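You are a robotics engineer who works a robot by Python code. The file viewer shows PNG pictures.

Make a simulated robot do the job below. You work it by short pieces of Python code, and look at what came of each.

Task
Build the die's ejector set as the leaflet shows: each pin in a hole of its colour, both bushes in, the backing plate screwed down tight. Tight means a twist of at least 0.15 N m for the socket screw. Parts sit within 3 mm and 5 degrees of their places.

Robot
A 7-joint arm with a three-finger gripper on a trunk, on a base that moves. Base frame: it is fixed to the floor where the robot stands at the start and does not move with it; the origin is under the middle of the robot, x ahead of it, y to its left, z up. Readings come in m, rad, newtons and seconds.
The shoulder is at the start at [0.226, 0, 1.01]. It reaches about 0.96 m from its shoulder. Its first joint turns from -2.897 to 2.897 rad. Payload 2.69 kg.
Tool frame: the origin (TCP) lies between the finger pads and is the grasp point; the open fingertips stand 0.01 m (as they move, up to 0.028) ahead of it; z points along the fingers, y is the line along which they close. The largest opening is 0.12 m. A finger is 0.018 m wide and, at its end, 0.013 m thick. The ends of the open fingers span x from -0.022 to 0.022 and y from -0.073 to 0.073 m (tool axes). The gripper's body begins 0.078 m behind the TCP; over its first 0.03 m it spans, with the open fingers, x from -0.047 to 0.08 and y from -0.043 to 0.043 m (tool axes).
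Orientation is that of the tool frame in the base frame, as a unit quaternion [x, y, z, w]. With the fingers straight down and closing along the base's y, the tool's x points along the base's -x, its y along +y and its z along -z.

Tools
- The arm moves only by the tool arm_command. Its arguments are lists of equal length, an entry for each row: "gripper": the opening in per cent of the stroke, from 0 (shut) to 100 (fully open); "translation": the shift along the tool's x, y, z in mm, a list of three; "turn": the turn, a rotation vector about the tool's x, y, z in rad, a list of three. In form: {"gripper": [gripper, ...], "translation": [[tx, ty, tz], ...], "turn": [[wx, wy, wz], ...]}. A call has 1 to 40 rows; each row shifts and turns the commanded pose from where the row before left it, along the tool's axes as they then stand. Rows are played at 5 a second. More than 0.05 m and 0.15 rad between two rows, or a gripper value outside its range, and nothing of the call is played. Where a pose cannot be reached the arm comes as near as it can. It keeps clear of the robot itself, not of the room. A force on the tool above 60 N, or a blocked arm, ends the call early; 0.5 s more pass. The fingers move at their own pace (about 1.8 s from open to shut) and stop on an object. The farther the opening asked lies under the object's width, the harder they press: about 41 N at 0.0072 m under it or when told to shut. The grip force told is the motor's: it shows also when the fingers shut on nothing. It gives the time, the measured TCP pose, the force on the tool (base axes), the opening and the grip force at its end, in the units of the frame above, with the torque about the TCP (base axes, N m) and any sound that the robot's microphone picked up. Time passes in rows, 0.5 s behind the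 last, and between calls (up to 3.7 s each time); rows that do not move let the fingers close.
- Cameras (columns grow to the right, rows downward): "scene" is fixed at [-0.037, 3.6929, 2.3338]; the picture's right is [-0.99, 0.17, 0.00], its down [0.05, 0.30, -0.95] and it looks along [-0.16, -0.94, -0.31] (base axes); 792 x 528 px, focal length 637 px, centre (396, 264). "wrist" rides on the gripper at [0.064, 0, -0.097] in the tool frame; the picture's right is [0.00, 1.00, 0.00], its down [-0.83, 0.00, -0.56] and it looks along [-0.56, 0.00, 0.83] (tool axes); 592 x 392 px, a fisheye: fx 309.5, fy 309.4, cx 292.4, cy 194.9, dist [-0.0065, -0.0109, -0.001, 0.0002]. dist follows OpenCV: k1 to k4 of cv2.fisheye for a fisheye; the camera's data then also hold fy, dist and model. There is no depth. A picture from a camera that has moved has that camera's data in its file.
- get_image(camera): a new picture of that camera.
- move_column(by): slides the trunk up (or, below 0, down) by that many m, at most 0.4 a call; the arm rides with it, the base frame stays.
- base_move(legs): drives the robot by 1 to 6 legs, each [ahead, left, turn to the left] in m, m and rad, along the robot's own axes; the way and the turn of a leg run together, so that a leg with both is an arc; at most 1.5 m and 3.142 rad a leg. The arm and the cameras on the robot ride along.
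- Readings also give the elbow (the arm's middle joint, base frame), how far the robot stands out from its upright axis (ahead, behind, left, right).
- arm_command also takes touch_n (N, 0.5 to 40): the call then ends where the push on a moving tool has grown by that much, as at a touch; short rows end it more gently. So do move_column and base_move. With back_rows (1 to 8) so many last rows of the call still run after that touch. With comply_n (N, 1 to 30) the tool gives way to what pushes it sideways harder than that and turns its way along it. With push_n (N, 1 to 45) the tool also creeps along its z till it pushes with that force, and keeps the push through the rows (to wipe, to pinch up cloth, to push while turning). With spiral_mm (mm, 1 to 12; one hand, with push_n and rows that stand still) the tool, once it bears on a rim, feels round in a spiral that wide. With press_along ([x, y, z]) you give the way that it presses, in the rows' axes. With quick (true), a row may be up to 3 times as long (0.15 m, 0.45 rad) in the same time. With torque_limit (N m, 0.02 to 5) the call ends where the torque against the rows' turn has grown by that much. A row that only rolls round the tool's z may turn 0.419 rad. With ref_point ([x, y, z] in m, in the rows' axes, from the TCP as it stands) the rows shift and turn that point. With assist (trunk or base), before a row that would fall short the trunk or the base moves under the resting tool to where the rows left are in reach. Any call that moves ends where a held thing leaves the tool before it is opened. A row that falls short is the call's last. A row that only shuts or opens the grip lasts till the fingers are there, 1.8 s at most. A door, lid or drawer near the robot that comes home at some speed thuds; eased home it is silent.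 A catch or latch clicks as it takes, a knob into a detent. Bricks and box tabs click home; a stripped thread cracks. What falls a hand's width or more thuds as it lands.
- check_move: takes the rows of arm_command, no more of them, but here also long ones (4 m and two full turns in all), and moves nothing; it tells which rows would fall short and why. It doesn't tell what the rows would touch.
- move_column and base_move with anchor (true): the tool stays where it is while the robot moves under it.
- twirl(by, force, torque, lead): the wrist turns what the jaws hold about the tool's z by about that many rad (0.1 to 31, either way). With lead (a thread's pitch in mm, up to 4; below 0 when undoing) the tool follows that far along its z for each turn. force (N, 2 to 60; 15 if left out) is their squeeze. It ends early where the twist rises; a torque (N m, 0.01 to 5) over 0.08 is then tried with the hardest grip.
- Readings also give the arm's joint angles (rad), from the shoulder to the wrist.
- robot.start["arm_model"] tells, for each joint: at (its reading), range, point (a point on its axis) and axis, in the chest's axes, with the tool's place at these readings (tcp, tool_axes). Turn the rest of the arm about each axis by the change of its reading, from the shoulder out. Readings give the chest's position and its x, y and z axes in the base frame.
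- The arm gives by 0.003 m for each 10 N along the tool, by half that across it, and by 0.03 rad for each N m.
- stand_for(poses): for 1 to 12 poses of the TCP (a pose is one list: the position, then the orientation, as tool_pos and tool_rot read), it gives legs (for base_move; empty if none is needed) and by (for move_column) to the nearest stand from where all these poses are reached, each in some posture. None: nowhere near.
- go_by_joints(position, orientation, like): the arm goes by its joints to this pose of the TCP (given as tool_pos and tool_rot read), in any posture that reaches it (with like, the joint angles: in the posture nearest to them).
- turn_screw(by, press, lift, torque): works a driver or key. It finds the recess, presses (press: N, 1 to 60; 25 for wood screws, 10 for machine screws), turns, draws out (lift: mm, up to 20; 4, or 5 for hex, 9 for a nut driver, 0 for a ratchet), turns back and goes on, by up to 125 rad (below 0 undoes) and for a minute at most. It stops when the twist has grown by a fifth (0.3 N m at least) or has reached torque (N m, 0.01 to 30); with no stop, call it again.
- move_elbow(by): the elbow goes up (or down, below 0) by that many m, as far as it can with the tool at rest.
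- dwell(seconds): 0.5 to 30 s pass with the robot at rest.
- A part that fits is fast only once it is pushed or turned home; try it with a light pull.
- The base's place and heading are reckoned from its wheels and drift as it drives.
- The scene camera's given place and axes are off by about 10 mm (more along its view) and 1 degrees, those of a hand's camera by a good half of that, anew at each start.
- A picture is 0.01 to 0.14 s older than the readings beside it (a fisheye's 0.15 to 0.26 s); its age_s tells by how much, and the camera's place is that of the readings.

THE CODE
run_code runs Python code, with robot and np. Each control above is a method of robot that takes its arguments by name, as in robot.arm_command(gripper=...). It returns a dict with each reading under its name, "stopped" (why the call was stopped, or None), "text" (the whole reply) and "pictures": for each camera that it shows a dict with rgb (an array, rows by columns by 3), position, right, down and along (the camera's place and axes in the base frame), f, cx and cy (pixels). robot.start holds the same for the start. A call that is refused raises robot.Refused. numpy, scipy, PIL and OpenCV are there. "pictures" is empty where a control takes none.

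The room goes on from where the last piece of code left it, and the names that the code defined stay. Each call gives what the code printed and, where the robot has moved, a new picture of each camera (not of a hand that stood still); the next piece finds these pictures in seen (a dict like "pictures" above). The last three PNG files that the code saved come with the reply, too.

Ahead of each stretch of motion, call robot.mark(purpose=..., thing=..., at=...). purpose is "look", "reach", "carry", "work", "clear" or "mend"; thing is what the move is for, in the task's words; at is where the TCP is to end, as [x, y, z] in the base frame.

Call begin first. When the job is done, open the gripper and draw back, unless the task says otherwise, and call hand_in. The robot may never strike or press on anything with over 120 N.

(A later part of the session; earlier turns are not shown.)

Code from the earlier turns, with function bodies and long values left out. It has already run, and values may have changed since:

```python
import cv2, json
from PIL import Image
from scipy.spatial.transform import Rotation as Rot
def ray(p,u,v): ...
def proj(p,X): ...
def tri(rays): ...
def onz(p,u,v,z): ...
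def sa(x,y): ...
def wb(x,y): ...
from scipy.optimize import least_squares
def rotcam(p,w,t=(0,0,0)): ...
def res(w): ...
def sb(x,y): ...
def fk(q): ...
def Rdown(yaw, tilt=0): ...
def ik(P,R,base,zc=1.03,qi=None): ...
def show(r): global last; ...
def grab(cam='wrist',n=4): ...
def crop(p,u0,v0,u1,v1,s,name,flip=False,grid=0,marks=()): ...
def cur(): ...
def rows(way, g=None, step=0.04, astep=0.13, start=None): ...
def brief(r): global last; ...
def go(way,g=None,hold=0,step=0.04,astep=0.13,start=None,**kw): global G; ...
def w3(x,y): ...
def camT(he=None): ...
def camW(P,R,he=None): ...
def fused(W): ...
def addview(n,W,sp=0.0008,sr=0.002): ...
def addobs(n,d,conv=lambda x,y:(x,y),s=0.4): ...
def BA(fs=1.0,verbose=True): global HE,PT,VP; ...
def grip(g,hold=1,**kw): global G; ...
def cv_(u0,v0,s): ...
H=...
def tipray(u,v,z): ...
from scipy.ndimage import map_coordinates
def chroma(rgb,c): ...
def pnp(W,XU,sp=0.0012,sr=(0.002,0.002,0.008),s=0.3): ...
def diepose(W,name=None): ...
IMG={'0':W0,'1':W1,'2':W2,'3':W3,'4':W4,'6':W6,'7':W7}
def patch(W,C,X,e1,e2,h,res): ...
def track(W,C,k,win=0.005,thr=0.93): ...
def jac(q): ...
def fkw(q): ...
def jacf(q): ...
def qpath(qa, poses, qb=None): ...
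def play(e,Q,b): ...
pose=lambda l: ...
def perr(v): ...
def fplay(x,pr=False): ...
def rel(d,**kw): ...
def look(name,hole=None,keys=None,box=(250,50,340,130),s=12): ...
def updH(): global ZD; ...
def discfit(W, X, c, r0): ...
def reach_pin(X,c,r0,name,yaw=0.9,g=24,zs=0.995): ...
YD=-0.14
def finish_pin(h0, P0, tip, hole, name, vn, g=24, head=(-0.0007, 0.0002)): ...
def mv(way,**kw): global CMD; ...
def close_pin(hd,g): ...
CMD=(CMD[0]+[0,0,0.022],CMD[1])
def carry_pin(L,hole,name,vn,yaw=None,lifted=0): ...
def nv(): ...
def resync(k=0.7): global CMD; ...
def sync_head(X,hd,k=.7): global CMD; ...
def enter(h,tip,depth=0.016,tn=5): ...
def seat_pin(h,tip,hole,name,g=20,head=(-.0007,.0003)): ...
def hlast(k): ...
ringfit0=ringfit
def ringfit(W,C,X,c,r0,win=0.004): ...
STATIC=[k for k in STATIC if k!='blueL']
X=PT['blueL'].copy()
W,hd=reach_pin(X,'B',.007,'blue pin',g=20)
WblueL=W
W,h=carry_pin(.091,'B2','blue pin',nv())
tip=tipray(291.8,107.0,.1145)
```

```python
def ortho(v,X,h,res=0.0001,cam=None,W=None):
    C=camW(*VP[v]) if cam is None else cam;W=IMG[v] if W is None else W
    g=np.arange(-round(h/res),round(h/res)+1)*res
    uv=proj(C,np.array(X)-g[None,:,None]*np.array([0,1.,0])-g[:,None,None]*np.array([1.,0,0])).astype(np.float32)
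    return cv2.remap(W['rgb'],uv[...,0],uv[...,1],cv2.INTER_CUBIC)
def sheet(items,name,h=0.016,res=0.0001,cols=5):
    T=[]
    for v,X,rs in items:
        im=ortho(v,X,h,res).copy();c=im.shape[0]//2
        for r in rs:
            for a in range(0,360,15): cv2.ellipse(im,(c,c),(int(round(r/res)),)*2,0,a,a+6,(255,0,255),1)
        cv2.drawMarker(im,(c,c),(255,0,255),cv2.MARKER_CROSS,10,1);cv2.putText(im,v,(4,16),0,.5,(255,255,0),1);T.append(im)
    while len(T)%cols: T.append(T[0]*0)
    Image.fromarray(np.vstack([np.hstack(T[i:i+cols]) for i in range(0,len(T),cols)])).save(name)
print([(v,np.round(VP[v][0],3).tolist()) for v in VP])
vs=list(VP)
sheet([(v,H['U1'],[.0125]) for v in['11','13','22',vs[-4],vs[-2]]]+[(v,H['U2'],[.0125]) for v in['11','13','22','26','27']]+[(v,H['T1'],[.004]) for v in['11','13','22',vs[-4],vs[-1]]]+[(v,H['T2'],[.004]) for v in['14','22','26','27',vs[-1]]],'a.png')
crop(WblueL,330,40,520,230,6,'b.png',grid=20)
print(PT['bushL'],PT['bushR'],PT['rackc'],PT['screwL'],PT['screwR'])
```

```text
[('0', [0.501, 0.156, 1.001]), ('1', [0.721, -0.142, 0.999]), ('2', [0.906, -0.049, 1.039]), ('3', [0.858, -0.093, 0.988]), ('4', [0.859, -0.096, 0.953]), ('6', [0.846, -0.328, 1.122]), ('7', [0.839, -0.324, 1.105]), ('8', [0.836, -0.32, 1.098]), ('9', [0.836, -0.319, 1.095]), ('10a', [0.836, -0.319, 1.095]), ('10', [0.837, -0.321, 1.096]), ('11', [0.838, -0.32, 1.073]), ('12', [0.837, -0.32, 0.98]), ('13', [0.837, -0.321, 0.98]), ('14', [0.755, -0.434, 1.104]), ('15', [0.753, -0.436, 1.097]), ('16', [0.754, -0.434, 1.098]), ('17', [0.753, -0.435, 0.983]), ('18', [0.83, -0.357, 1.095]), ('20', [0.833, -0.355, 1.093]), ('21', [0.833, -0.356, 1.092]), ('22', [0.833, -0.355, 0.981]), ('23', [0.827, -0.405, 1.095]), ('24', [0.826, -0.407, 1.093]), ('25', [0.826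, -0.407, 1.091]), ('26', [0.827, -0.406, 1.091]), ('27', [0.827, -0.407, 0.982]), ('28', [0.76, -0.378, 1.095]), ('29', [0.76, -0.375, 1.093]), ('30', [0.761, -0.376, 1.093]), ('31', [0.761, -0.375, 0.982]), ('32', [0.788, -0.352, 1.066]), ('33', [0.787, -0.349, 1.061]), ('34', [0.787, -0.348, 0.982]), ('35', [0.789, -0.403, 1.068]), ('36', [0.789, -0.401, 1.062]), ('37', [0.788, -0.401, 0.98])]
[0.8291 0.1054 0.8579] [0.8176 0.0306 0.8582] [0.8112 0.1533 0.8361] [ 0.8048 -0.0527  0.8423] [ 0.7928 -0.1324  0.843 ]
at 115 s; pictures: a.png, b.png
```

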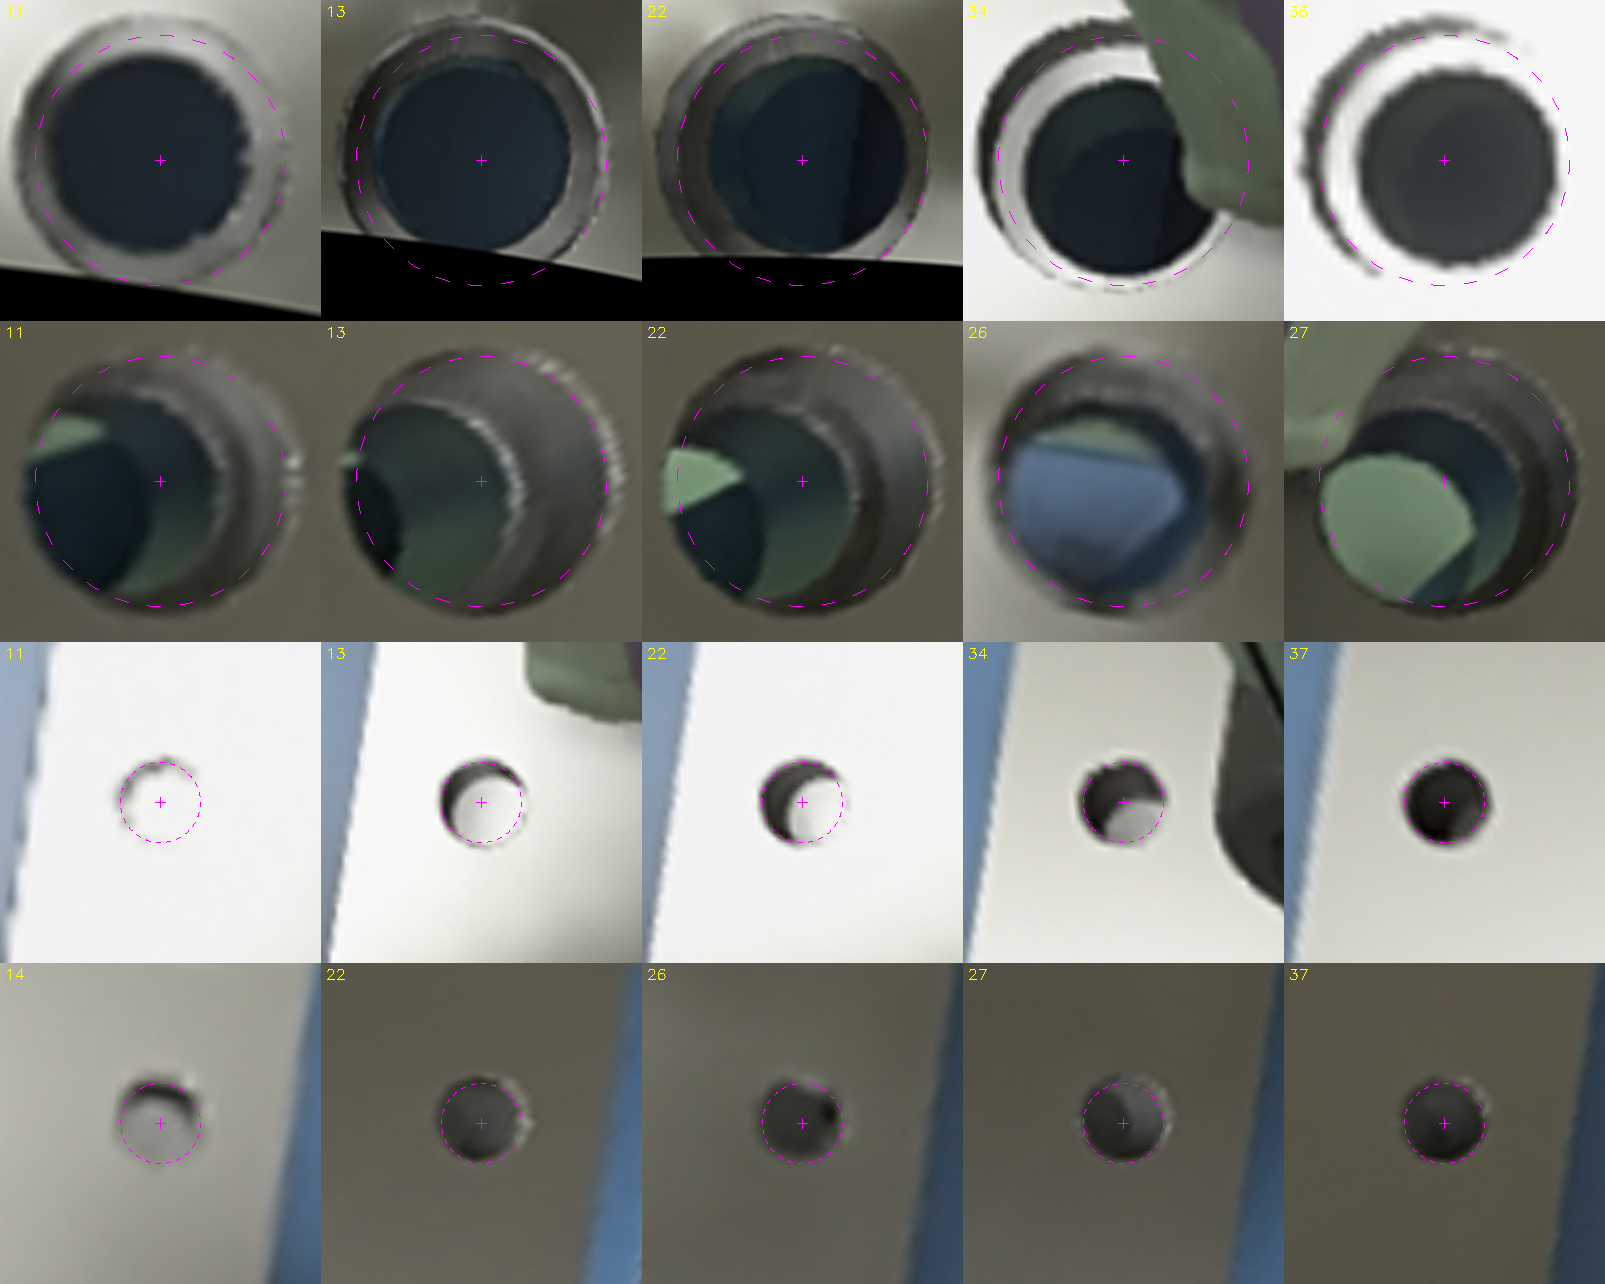

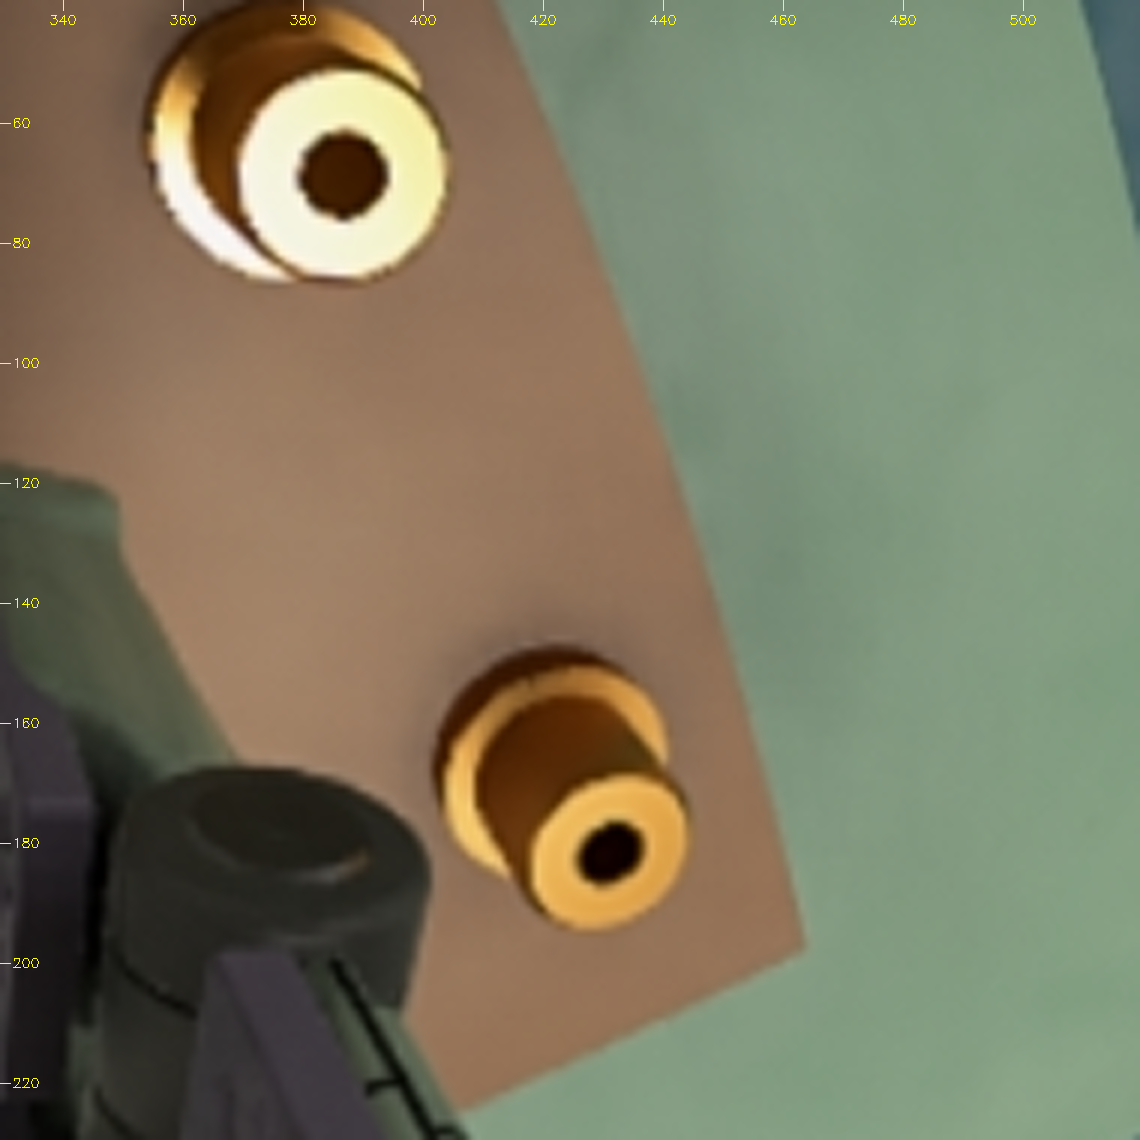

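```python
H['U1']=H['U1']+[.0008,.0006,0];H['U2']=H['U2']+[0,-.0002,0]
resync(.5)
STATIC=[k for k in STATIC if k!='bushR']
def reach_top(X,zt,name,yaw,g,zs=0.997,zb=None):
    R=Rdown(yaw);Pg=np.array(X)+[0,0,zt]+R@np.array([0.0005,0,0])
    robot.mark(purpose='reach',thing=name,at=Pg.tolist())
    a=CMD[0].copy();a[2]=max(zs,a[2]+.012);b=Pg.copy();b[2]=zb or 0.97
    u=(b-a);u[2]=0;u/=np.linalg.norm(u)
    y0=np.arctan2(-CMD[1][1,0],-CMD[1][0,0]);f=np.clip((-0.23-a[1])/(b[1]-a[1]),.05,.9);m=a+(b-a)*f;m[2]=a[2]
    way=[(a+u*.002,None),(m,Rdown(y0+(yaw-y0)*f),g),(b-u*.012,R),(b-[0,0,.02],None),(Pg+[0,0,.02],None,None,.03),(Pg,None,None,.012)]
    t=robot.check_move(**rows(way,start=CMD))['text']
    assert 'fall short' not in t,t
    mv(way,hold=3)
    W=grab()
    crop(W,240,125,340,225,10,'c.png',grid=10,marks=proj(camT(),[[-0.0005,0,zt]]));return W
ZB=0.0185
W=reach_top(PT['bushR'],ZB,'bush',0.5,25)
```

```text
t: 119.3 | tool_pos: [0.8184, 0.0305, 0.874] | tool_rot: [-0.245, 0.969, -0.001, 0.002] | contact_force: [0.1, 0.0, 0.1] | mean force: [0.25, -0.03, -0.1] | moment: [0.02, -0.02, -0.03] | width: 0.0299 | grip_force: 0.1 | joint angles: [-1.712, 1.674, 1.445, 1.845, 1.438, 1.658, 2.346] | joints allow a turn about the tool's z of: [0.524, -4.014] | robot x, y, heading: [0.2026, -0.2167, -0.158] | chest position: [0.3271, -0.2382, 1.0331]
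err mm [ 1.3  0.1 -2.7] mrad [-0.9 -4.4 -4.7]
at 119 s; pictures: scene, wrist, c.png
```

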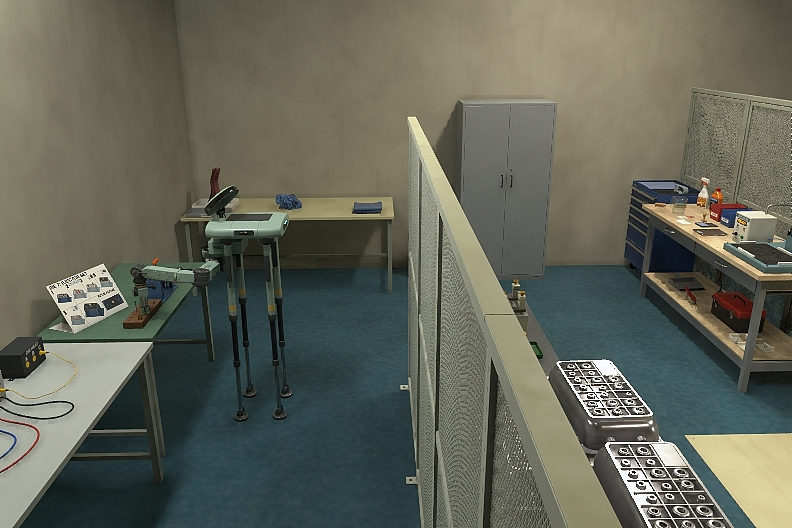

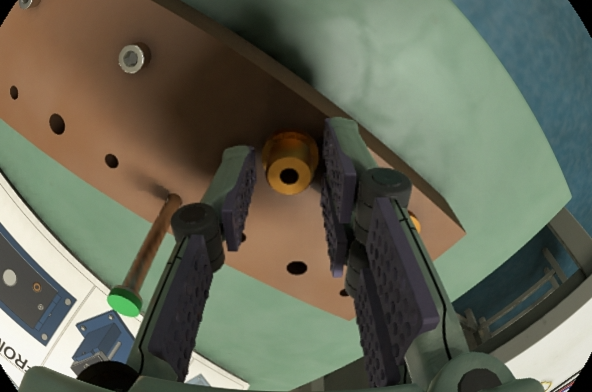

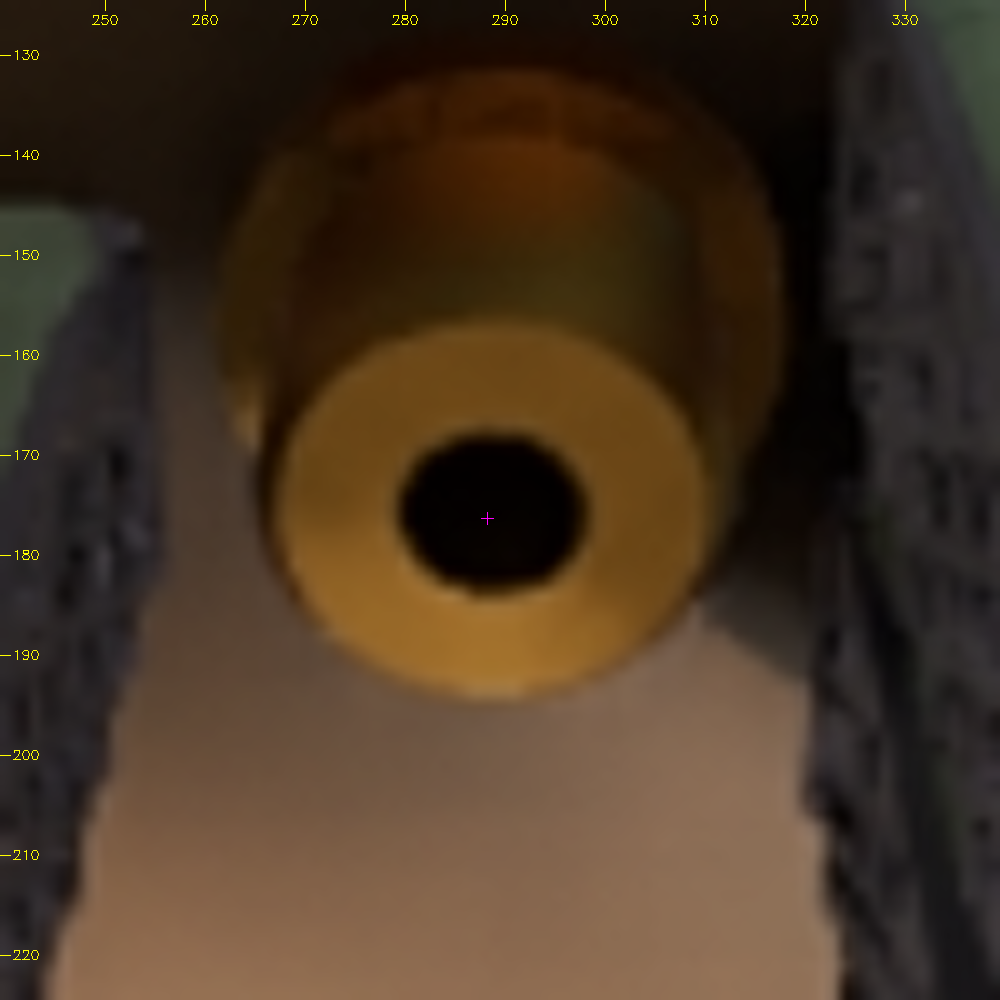

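```python
print(fused(W)[0])
grip(8)
def carry_short(X,zhov,name,yaw=None,zfinal=0.035,lift=0.03):
    yaw=YD if yaw is None else yaw
    p=CMD[0].copy();R=Rdown(yaw);e=np.array(X)+[0,0,zhov]+R@np.array([.0004,-.0002,0])
    robot.mark(purpose='carry',thing=name,at=(np.array(X)+[0,0,zfinal]).tolist())
    y0=np.arctan2(-CMD[1][1,0],-CMD[1][0,0])
    ym=-0.19 if p[1]>-.1 else -0.17
    f=(ym-p[1])/(e[1]-p[1]);b=p+(e-p)*f;b[2]=e[2]+.015
    u=e-b;u[2]=0;u/=np.linalg.norm(u);c=e-u*.012+[0,0,.012]
    way=[(p+[0,0,lift],None,None,.012),(p+u*.012+[0,0,.075],None),(b,Rdown(y0+(yaw-y0)*f)),(c,R),(e,None)]
    t=robot.check_move(**rows(way,start=CMD))['text']
    assert 'fall short' not in t,t
    mv(way,hold=3)
    return look(nv(),np.array(X),box=(240,100,340,205),s=10)
W,h=carry_short(H['U1'],0.066,'bush')
```

```text
[0.8187 0.0306 0.8748]
t: 120.5 | tool_pos: [0.8188, 0.0309, 0.8775] | tool_rot: [-0.245, 0.969, 0.0, 0.003] | contact_force: [0.7, -0.1, 1.5] | mean force: [0.19, -0.1, 0.84] | moment: [-0.01, 0.01, -0.05] | width: 0.0193 | grip_force: 36.7 | joint angles: [-1.712, 1.676, 1.443, 1.845, 1.438, 1.66, 2.346] | joints allow a turn about the tool's z of: [0.524, -4.014] | robot x, y, heading: [0.2026, -0.2167, -0.158] | chest position: [0.3271, -0.2382, 1.0331]
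t: 124.2 | tool_pos: [0.7778, -0.3137, 1.0154] | tool_rot: [0.073, 0.997, -0.002, 0.002] | contact_force: [0.1, 0.1, -1.0] | mean force: [-0.16, -0.32, -1.06] | moment: [0.0, -0.01, 0.03] | width: 0.0193 | grip_force: 37.1 | joint angles: [-1.19, 1.984, 1.155, 2.105, 1.004, 1.679, 2.094] | joints allow a turn about the tool's z of: [1.047, -0.524] | robot x, y, heading: [0.2026, -0.2167, -0.158] | chest position: [0.3266, -0.2377, 1.0331]
err mm [ 1.5 -0.8  0.6] mrad [-4.3 -3.7 -6.2]
pnp 5 [-0.4  1.2 -1.1 -0.3  1.   1.6] rms 0.04
pnp 10 [-0.5  1.3 -1.2 -1.9 -1.2  0.6] rms 0.10
true-CMD [ 1.1  1.  -1.1] tool z [ 0.0047 -0.0065 -1.    ]
target in tool [ 0.0009 -0.0005  0.0649]
at 124 s; pictures: scene, wrist, c.png
```

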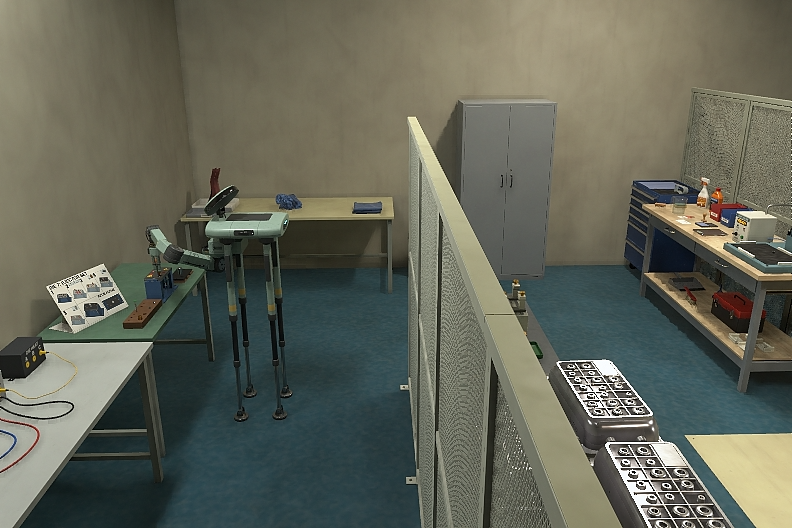

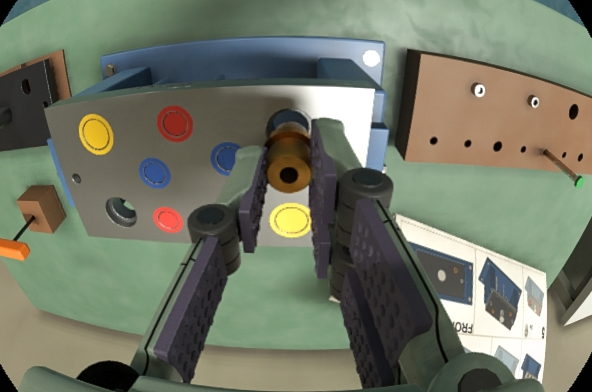

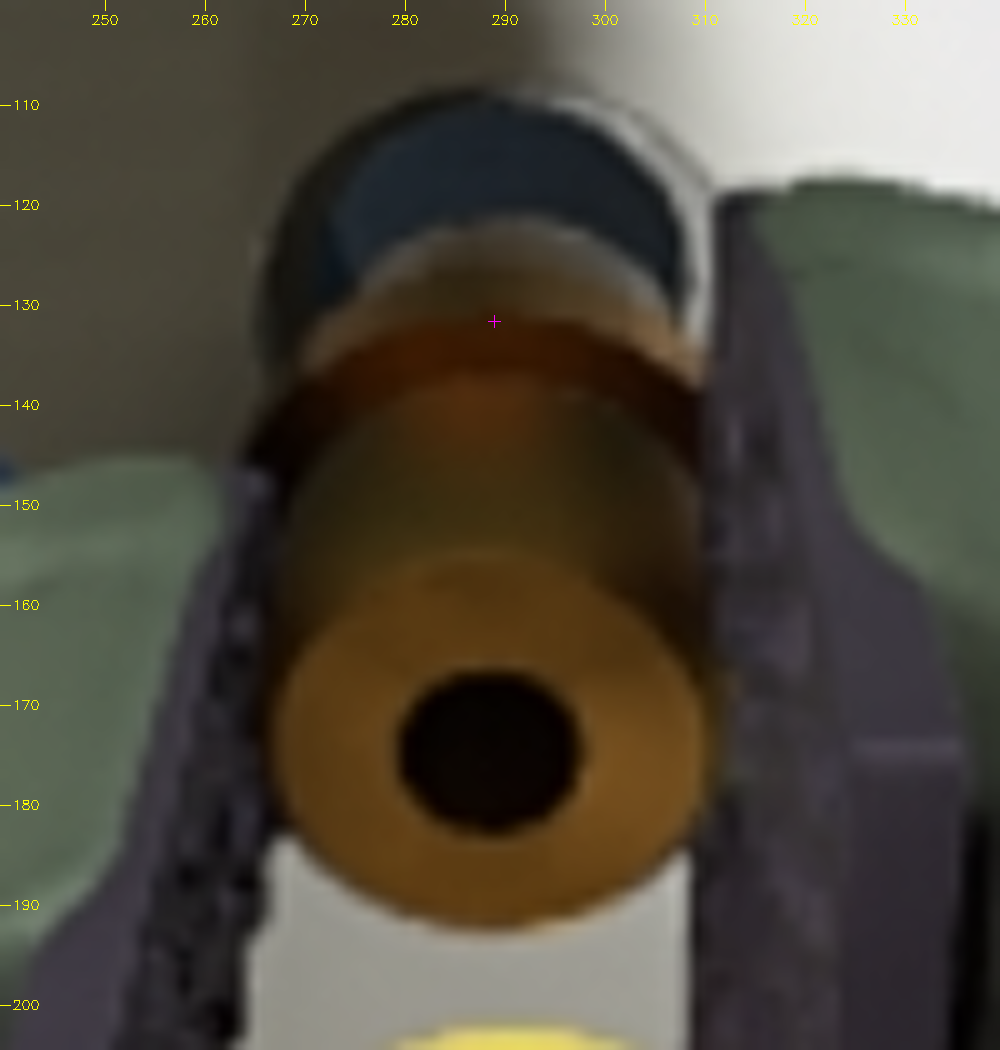

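```python
top=tipray(288.6,174.9,.0195);print(top,[ (z,proj(camT(),[top[0]+.0095,0,z])) for z in(.05,.055,.06)])
resync(.6)
CMD=(CMD[0],Rot.from_rotvec([0,-.003,-.004]).as_matrix()@CMD[1])
d=h-top
mv([(CMD[0]+CMD[1]@np.array([d[0]*.8,d[1]*.8,0.009]),Rdown(YD))],hold=3)
W,h=look(nv(),'U1',box=(240,100,340,205),s=10)
```

```text
[-0.0004  0.0001  0.0195] [(0.05, array([289.412 , 127.3994])), (0.055, array([289.5774, 123.8857])), (0.06, array([289.7338, 120.5754]))]
t: 125.1 | tool_pos: [0.7747, -0.3128, 1.0063] | tool_rot: [0.069, 0.998, -0.002, 0.002] | contact_force: [-0.1, -0.2, 0.1] | mean force: [0.19, -0.1, -1.08] | moment: [0.02, 0.03, 0.02] | width: 0.0193 | grip_force: 35.4 | joint angles: [-1.194, 1.976, 1.171, 2.124, 1.018, 1.663, 2.08] | joints allow a turn about the tool's z of: [1.047, -0.524] | robot x, y, heading: [0.2026, -0.2167, -0.158] | chest position: [0.3266, -0.2376, 1.0331]
err mm [-1.2 -0.1  1.2] mrad [-4.3 -3.7  1.9]
pnp 5 [ 0.6  0.1 -1.2 -0.6  0.8  2.2] rms 0.05
pnp 10 [ 0.4  0.2 -1.4 -2.5 -2.8  1.4] rms 0.12
true-CMD [ 0.5  0.1 -0.7] tool z [ 0.0068 -0.0061 -1.    ]
target in tool [0.0001 0.0002 0.0556]
at 125 s; pictures: scene, wrist, c.png
```

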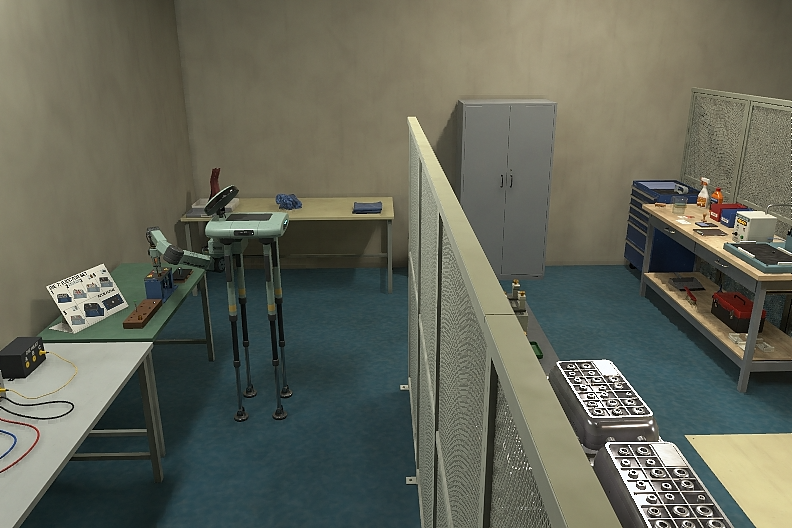

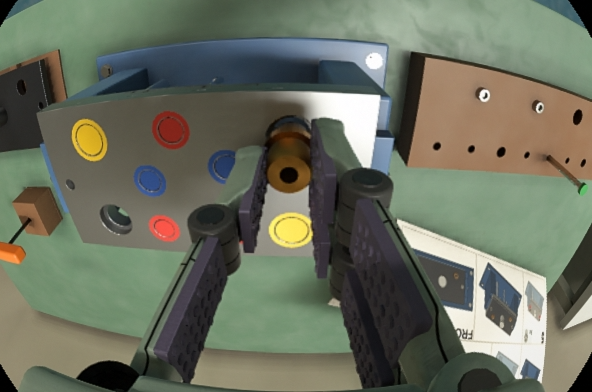

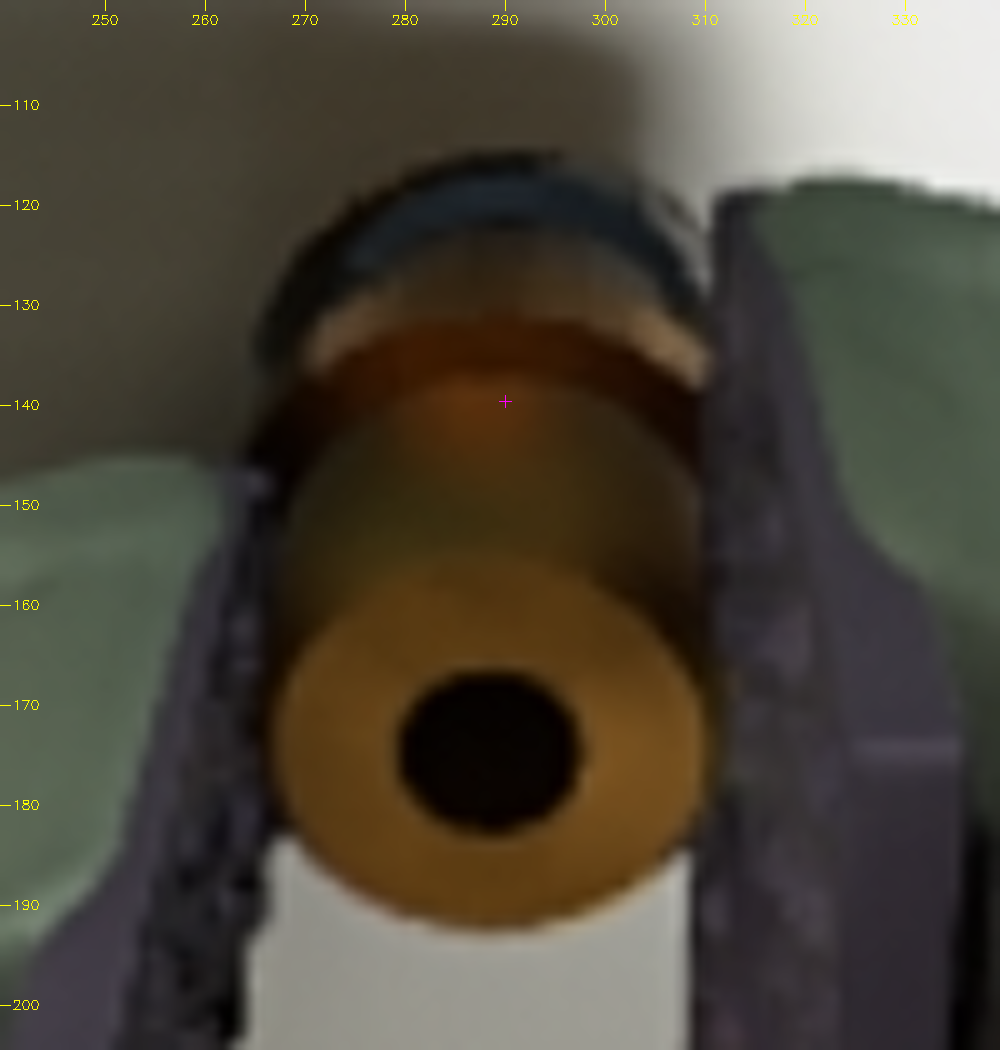

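```python
p=CMD[0]+CMD[1]@np.array([.0003,0,0])
r=mv([(p+[0,0,-.0225],None)],step=0.003,touch_n=8)
brief(robot.dwell(seconds=0.5))
W,h=look(nv(),'U1',box=(240,100,340,205),s=10)
```

```text
t: 127.0 | tool_pos: [0.7762, -0.3127, 0.9848] | tool_rot: [0.069, 0.998, -0.002, 0.002] | contact_force: [1.1, 0.8, 3.2] | moment: [0.0, 0.01, 0.0] | width: 0.0193 | grip_force: 36.2 | joint angles: [-1.194, 1.951, 1.21, 2.161, 1.058, 1.634, 2.066] | joints allow a turn about the tool's z of: [1.047, -0.698] | robot x, y, heading: [0.2025, -0.2167, -0.158] | chest position: [0.3264, -0.2375, 1.0332]
err mm [ 0.6 -0.1  2.2] mrad [-4.3 -3.7  1.9]
t: 127.5 | tool_pos: [0.7762, -0.3127, 0.9848] | tool_rot: [0.069, 0.998, -0.002, 0.002] | contact_force: [0.3, 0.2, 2.5] | mean force: [1.41, -0.11, 2.84] | moment: [0.04, -0.01, 0.0] | width: 0.0193 | grip_force: 36.0 | joint angles: [-1.194, 1.951, 1.21, 2.161, 1.058, 1.634, 2.066] | robot x, y, heading: [0.2026, -0.2167, -0.158] | chest position: [0.3265, -0.2376, 1.0331]
pnp 5 [-0.2  0.1 -1.2 -0.8  0.6  0.8] rms 0.05
pnp 9 [-0.2  0.1 -1.2 -0.6 -1.2  0.1] rms 0.11
true-CMD [0.7 0.3 0.3] tool z [ 0.0048 -0.0039 -1.    ]
target in tool [-0.0003 -0.0003  0.0341]
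at 128 s; pictures: scene, wrist, c.png
```

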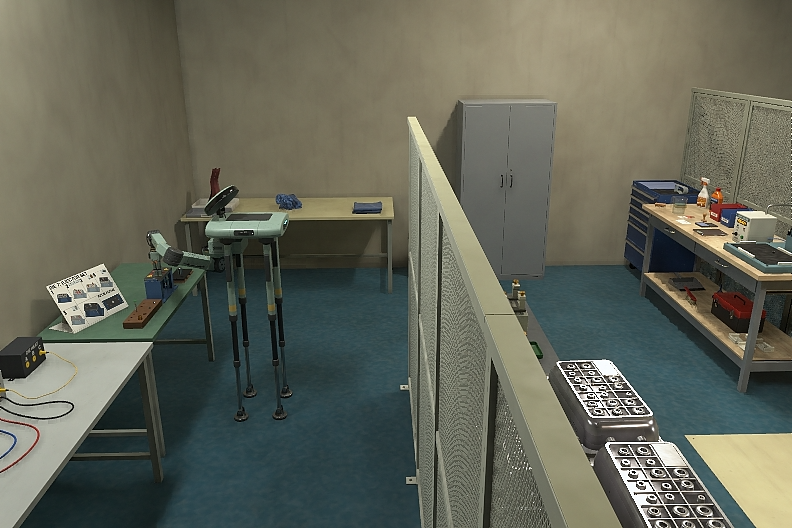

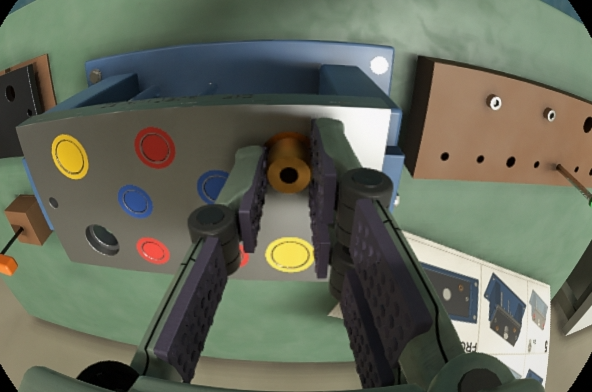

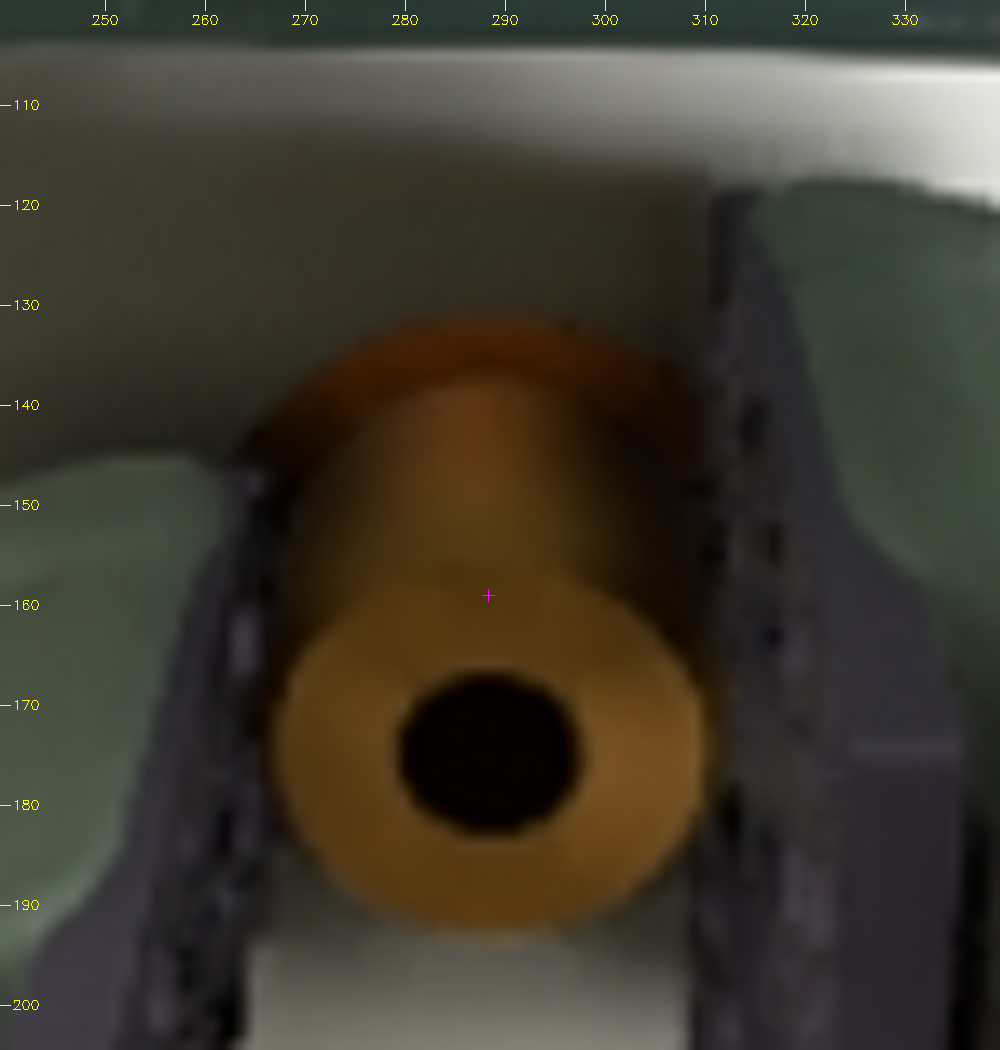

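```python
robot.mark(purpose='work',thing='bush',at=(CMD[0]).tolist())
p=CMD[0].copy()
mv([(p+[0,0,-.002],None)],hold=3)
W,h=look(nv(),'U1',box=(240,100,340,205),s=6)
assert h[2]>0.033
robot.mark(purpose='clear',thing='bush',at=(p+[0,0,.03]).tolist())
mv([(p+[0,0,.001],None),(p+[0,0,.001],None,25)])
STATIC=[k for k in STATIC if k!='bushL']
W=reach_top(PT['bushL'],ZB,'bush',0.6,25,zs=1.012)
```

```text
t: 128.4 | tool_pos: [0.7762, -0.3127, 0.9847] | tool_rot: [0.068, 0.998, -0.001, 0.004] | contact_force: [3.0, 0.2, 8.2] | mean force: [3.37, 0.28, 7.85] | moment: [0.03, -0.06, 0.0] | width: 0.0193 | grip_force: 36.0 | joint angles: [-1.194, 1.951, 1.208, 2.162, 1.059, 1.632, 2.065] | joints allow a turn about the tool's z of: [1.047, -0.698] | robot x, y, heading: [0.2026, -0.2167, -0.158] | chest position: [0.3263, -0.2376, 1.0332]
err mm [ 0.6 -0.1  4.1] mrad [-2.6 -7.8  3.9]
pnp 5 [-0.1  0.2 -1.  -1.3  0.9  1.7] rms 0.05
pnp 11 [-0.3  0.2 -1.1 -3.2 -3.3  1.8] rms 0.14
true-CMD [0.4 0.4 2.1] tool z [ 0.0102 -0.0062 -0.9999]
target in tool [-0.0004 -0.0003  0.0339]
t: 129.4 | tool_pos: [0.7761, -0.3128, 0.9844] | tool_rot: [0.068, 0.998, -0.001, -0.001] | contact_force: [0.0, -0.4, 0.0] | moment: [0.0, 0.03, 0.01] | width: 0.0304 | grip_force: 0.1 | joint angles: [-1.19, 1.951, 1.213, 2.155, 1.054, 1.637, 2.068] | joints allow a turn about the tool's z of: [1.047, -0.524] | robot x, y, heading: [0.2025, -0.2167, -0.158] | chest position: [0.3265, -0.2376, 1.0331]
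err mm [ 0.5 -0.2  0.8] mrad [-1.9  2.1  3.9]
t: 133.7 | tool_pos: [0.8294, 0.1049, 0.8759] | tool_rot: [-0.296, 0.955, 0.002, -0.002] | contact_force: [0.1, -0.1, -0.8] | mean force: [-0.08, -0.17, -0.36] | moment: [0.01, -0.01, -0.01] | width: 0.0304 | grip_force: 0.0 | joint angles: [-1.698, 1.672, 1.466, 1.62, 1.464, 1.676, 2.454] | joints allow a turn about the tool's z of: [0.524, -5.236] | robot x, y, heading: [0.2026, -0.2167, -0.158] | chest position: [0.3261, -0.2384, 1.0313]
err mm [ 0.7 -0.2 -0.5] mrad [2.6 5.  1.1]
at 134 s; pictures: scene, wrist, c.png
```

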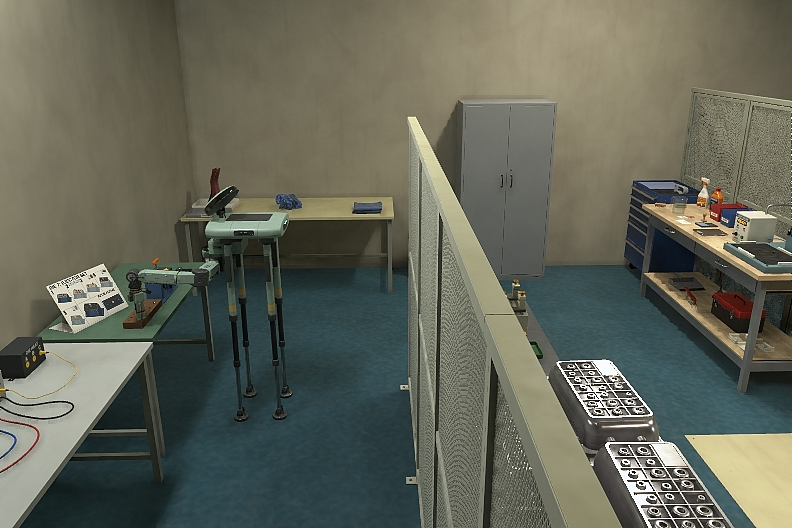

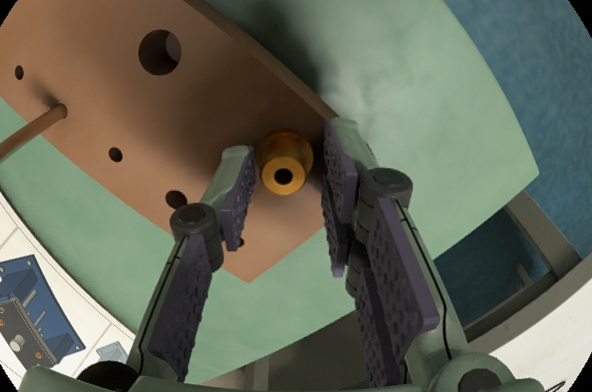

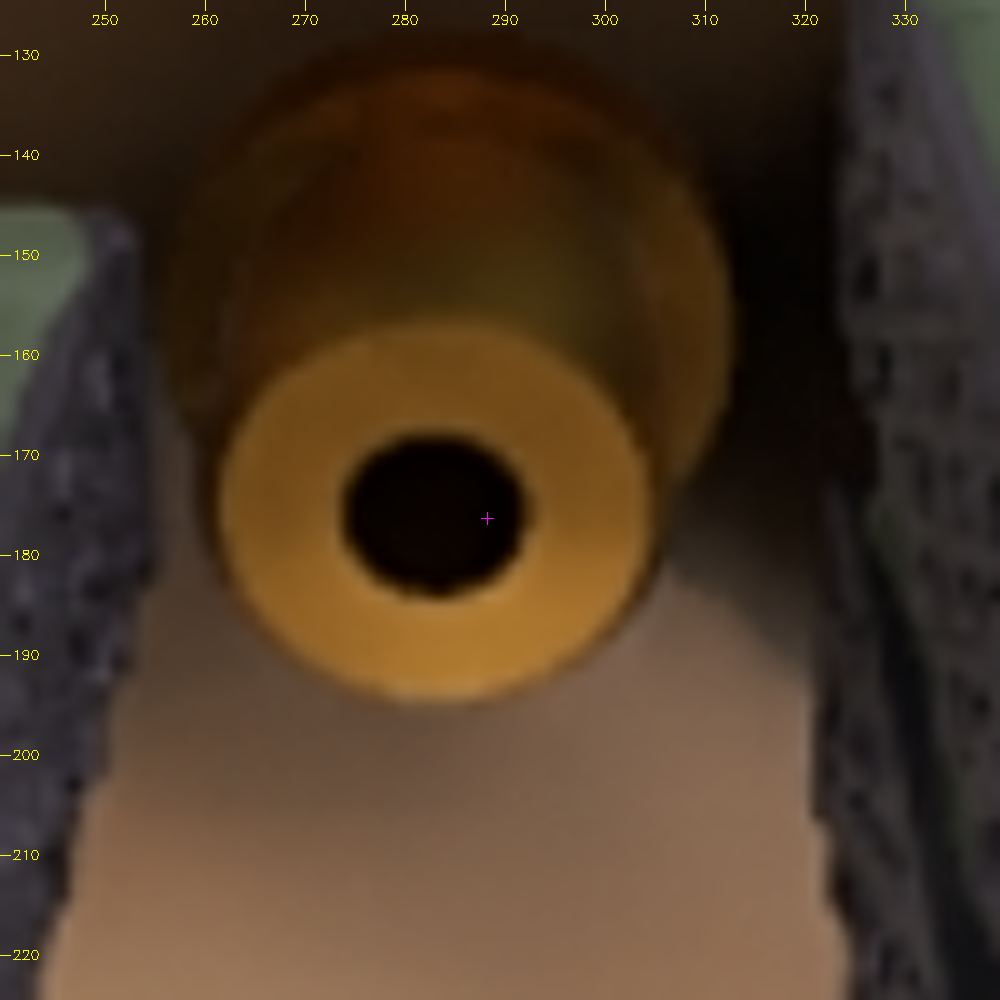

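```python
hd=tipray(283.1,176.3,ZB);print(hd)
sync_head(PT['bushL'],hd,.4)
p=CMD[0]+CMD[1]@np.array([hd[0]+.0005,hd[1]-.0001,0])
mv([(p,None),(p,None,8)],hold=1)
W,h=carry_short(H['U2'],0.063,'bush')
```

```text
[-0.0005 -0.0022  0.0185]
t: 135.0 | tool_pos: [0.8297, 0.1039, 0.8762] | tool_rot: [-0.296, 0.955, -0.001, 0.001] | contact_force: [-0.1, 0.4, 0.5] | mean force: [0.66, 0.56, 0.36] | moment: [0.03, -0.02, 0.0] | width: 0.0199 | grip_force: 39.5 | joint angles: [-1.7, 1.672, 1.463, 1.627, 1.464, 1.67, 2.449] | joints allow a turn about the tool's z of: [0.524, -5.236] | robot x, y, heading: [0.2026, -0.2167, -0.158] | chest position: [0.3261, -0.2384, 1.0313]
err mm [ 0.2 -0.1 -0.2] mrad [-1.3 -2.5  1.1]
t: 139.9 | tool_pos: [0.8163, -0.4428, 1.0121] | tool_rot: [0.071, 0.997, 0.0, 0.001] | contact_force: [-0.4, 0.2, -1.0] | mean force: [-0.13, 0.04, -0.93] | moment: [0.05, -0.04, 0.03] | width: 0.0199 | grip_force: 40.0 | joint angles: [-0.745, 1.99, 1.29, 1.868, 1.087, 1.693, 1.915] | joints allow a turn about the tool's z of: [1.222, -4.887] | robot x, y, heading: [0.2026, -0.2167, -0.158] | chest position: [0.3262, -0.2384, 1.0308]
err mm [0.7 0.5 0.3] mrad [-0.1 -2.  -2.2]
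pnp 4 [-0.1 -1.5 -0.3 -0.6  0.3  1. ] rms 0.03
pnp 13 [-0.1 -1.6 -0.5  1.8 -0.9  1.2] rms 0.07
true-CMD [ 0.6 -1.7 -1.3] tool z [ 0.0034  0.0019 -1.    ]
target in tool [0.0007 0.0017 0.0617]
at 140 s; pictures: scene, wrist, c.png
```

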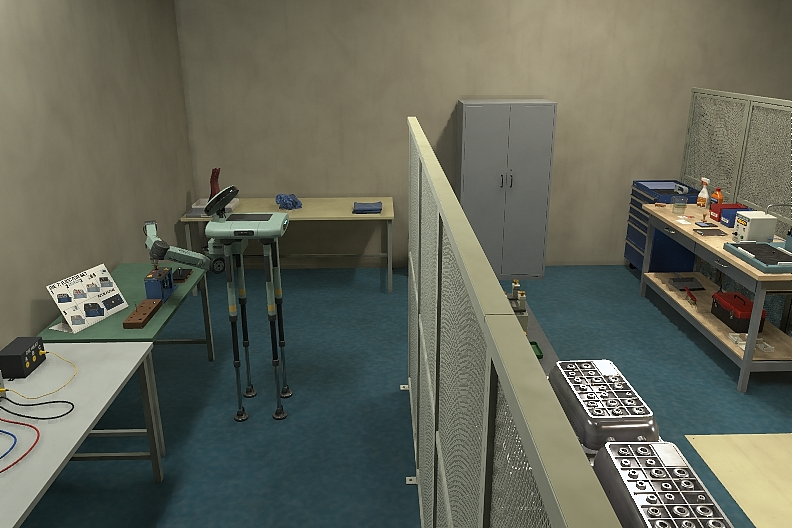

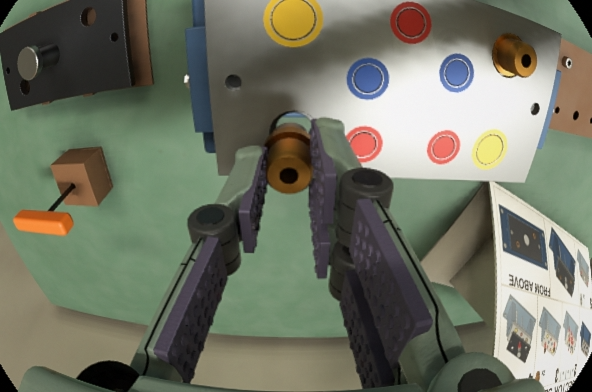

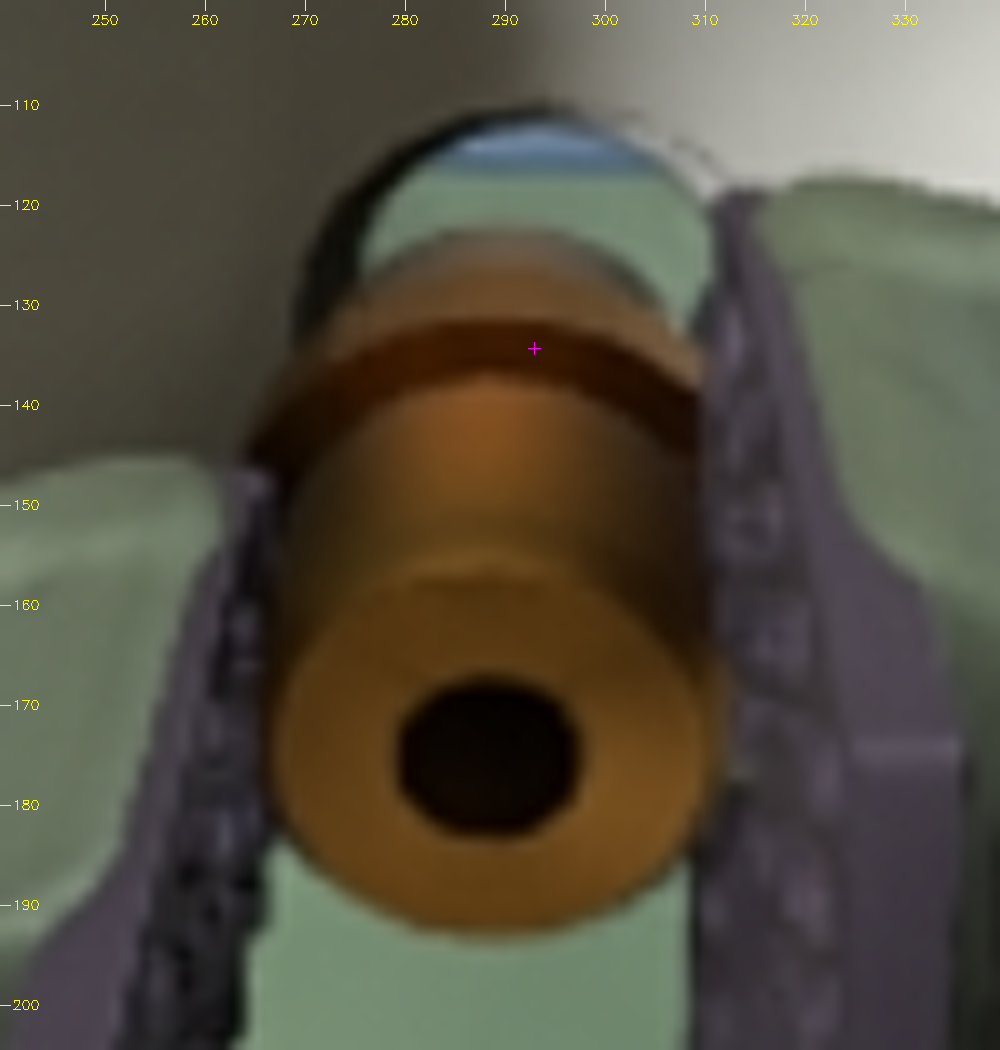

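```python
resync(.5)
top=np.array([-.0004,0,0]);d=h-top
rel([d[0]*.75,d[1]*.75,0.006],hold=3)
W,h=look(nv(),'U2',box=(240,100,340,205),s=6);d=h-top
assert np.hypot(*d[:2])<.0012
p=CMD[0]+CMD[1]@np.array([d[0]*.6,d[1]*.6,0.001])
r=mv([(p,None),(p+[0,0,-(h[2]-.001-.034+.002)],None)],step=0.003,touch_n=8)
brief(robot.dwell(seconds=0.5))
W,h=look(nv(),'U2',box=(240,100,340,205),s=6)
print(list(VP)[-3:])
crop(IMG['14'],30,15,200,240,6,'a.png',grid=20)
crop(IMG['17'],0,25,170,305,5,'b.png',grid=20)
```

```text
t: 140.8 | tool_pos: [0.8146, -0.4427, 1.0061] | tool_rot: [0.071, 0.997, 0.0, 0.001] | contact_force: [1.0, -0.2, -0.3] | mean force: [0.01, 0.04, -1.13] | moment: [-0.04, 0.02, -0.03] | width: 0.0199 | grip_force: 40.0 | joint angles: [-0.75, 1.983, 1.295, 1.883, 1.094, 1.686, 1.909] | joints allow a turn about the tool's z of: [1.222, -4.887] | robot x, y, heading: [0.2026, -0.2167, -0.158] | chest position: [0.3262, -0.2384, 1.0308]
err mm [-0.7  0.1  0.9] mrad [-0.1 -2.  -2.2]
pnp 5 [ 0.3 -0.6 -1.3 -1.4  0.5  0.7] rms 0.05
pnp 13 [ 0.3 -0.7 -1.5  1.1  0.3  1.1] rms 0.08
true-CMD [ 0.1 -0.8 -0.8] tool z [ 0.0019  0.0018 -1.    ]
target in tool [-0.0005  0.0004  0.0555]
t: 142.9 | tool_pos: [0.8166, -0.4422, 0.9833] | tool_rot: [0.071, 0.997, 0.0, 0.001] | contact_force: [-0.2, -0.5, 3.3] | moment: [-0.05, -0.02, 0.01] | width: 0.0199 | grip_force: 39.3 | joint angles: [-0.752, 1.955, 1.328, 1.915, 1.131, 1.653, 1.901] | joints allow a turn about the tool's z of: [1.222, -4.887] | robot x, y, heading: [0.2026, -0.2167, -0.158] | chest position: [0.326, -0.2383, 1.0309]
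err mm [1.2 0.3 1.7] mrad [-0.1 -2.  -2.2]
t: 143.4 | tool_pos: [0.8166, -0.4422, 0.9833] | tool_rot: [0.071, 0.997, 0.0, 0.002] | contact_force: [0.3, 1.3, 3.8] | mean force: [-0.04, 0.06, 3.37] | moment: [-0.03, 0.01, -0.03] | width: 0.0199 | grip_force: 39.8 | joint angles: [-0.754, 1.953, 1.328, 1.915, 1.131, 1.653, 1.901] | robot x, y, heading: [0.2026, -0.2167, -0.158] | chest position: [0.326, -0.2383, 1.0309]
pnp 4 [-0.2 -0.5 -1.4 -1.2  0.7  1. ] rms 0.03
pnp 11 [-0.2 -0.5 -1.7  0.8 -0.6  1.2] rms 0.08
true-CMD [ 1.2 -0.4  0. ] tool z [ 0.0038  0.0004 -1.    ]
target in tool [ 0.0007 -0.0003  0.0329]
['42', '43', '44']
at 143 s; pictures: scene, wrist, c.png, a.png, b.png
```

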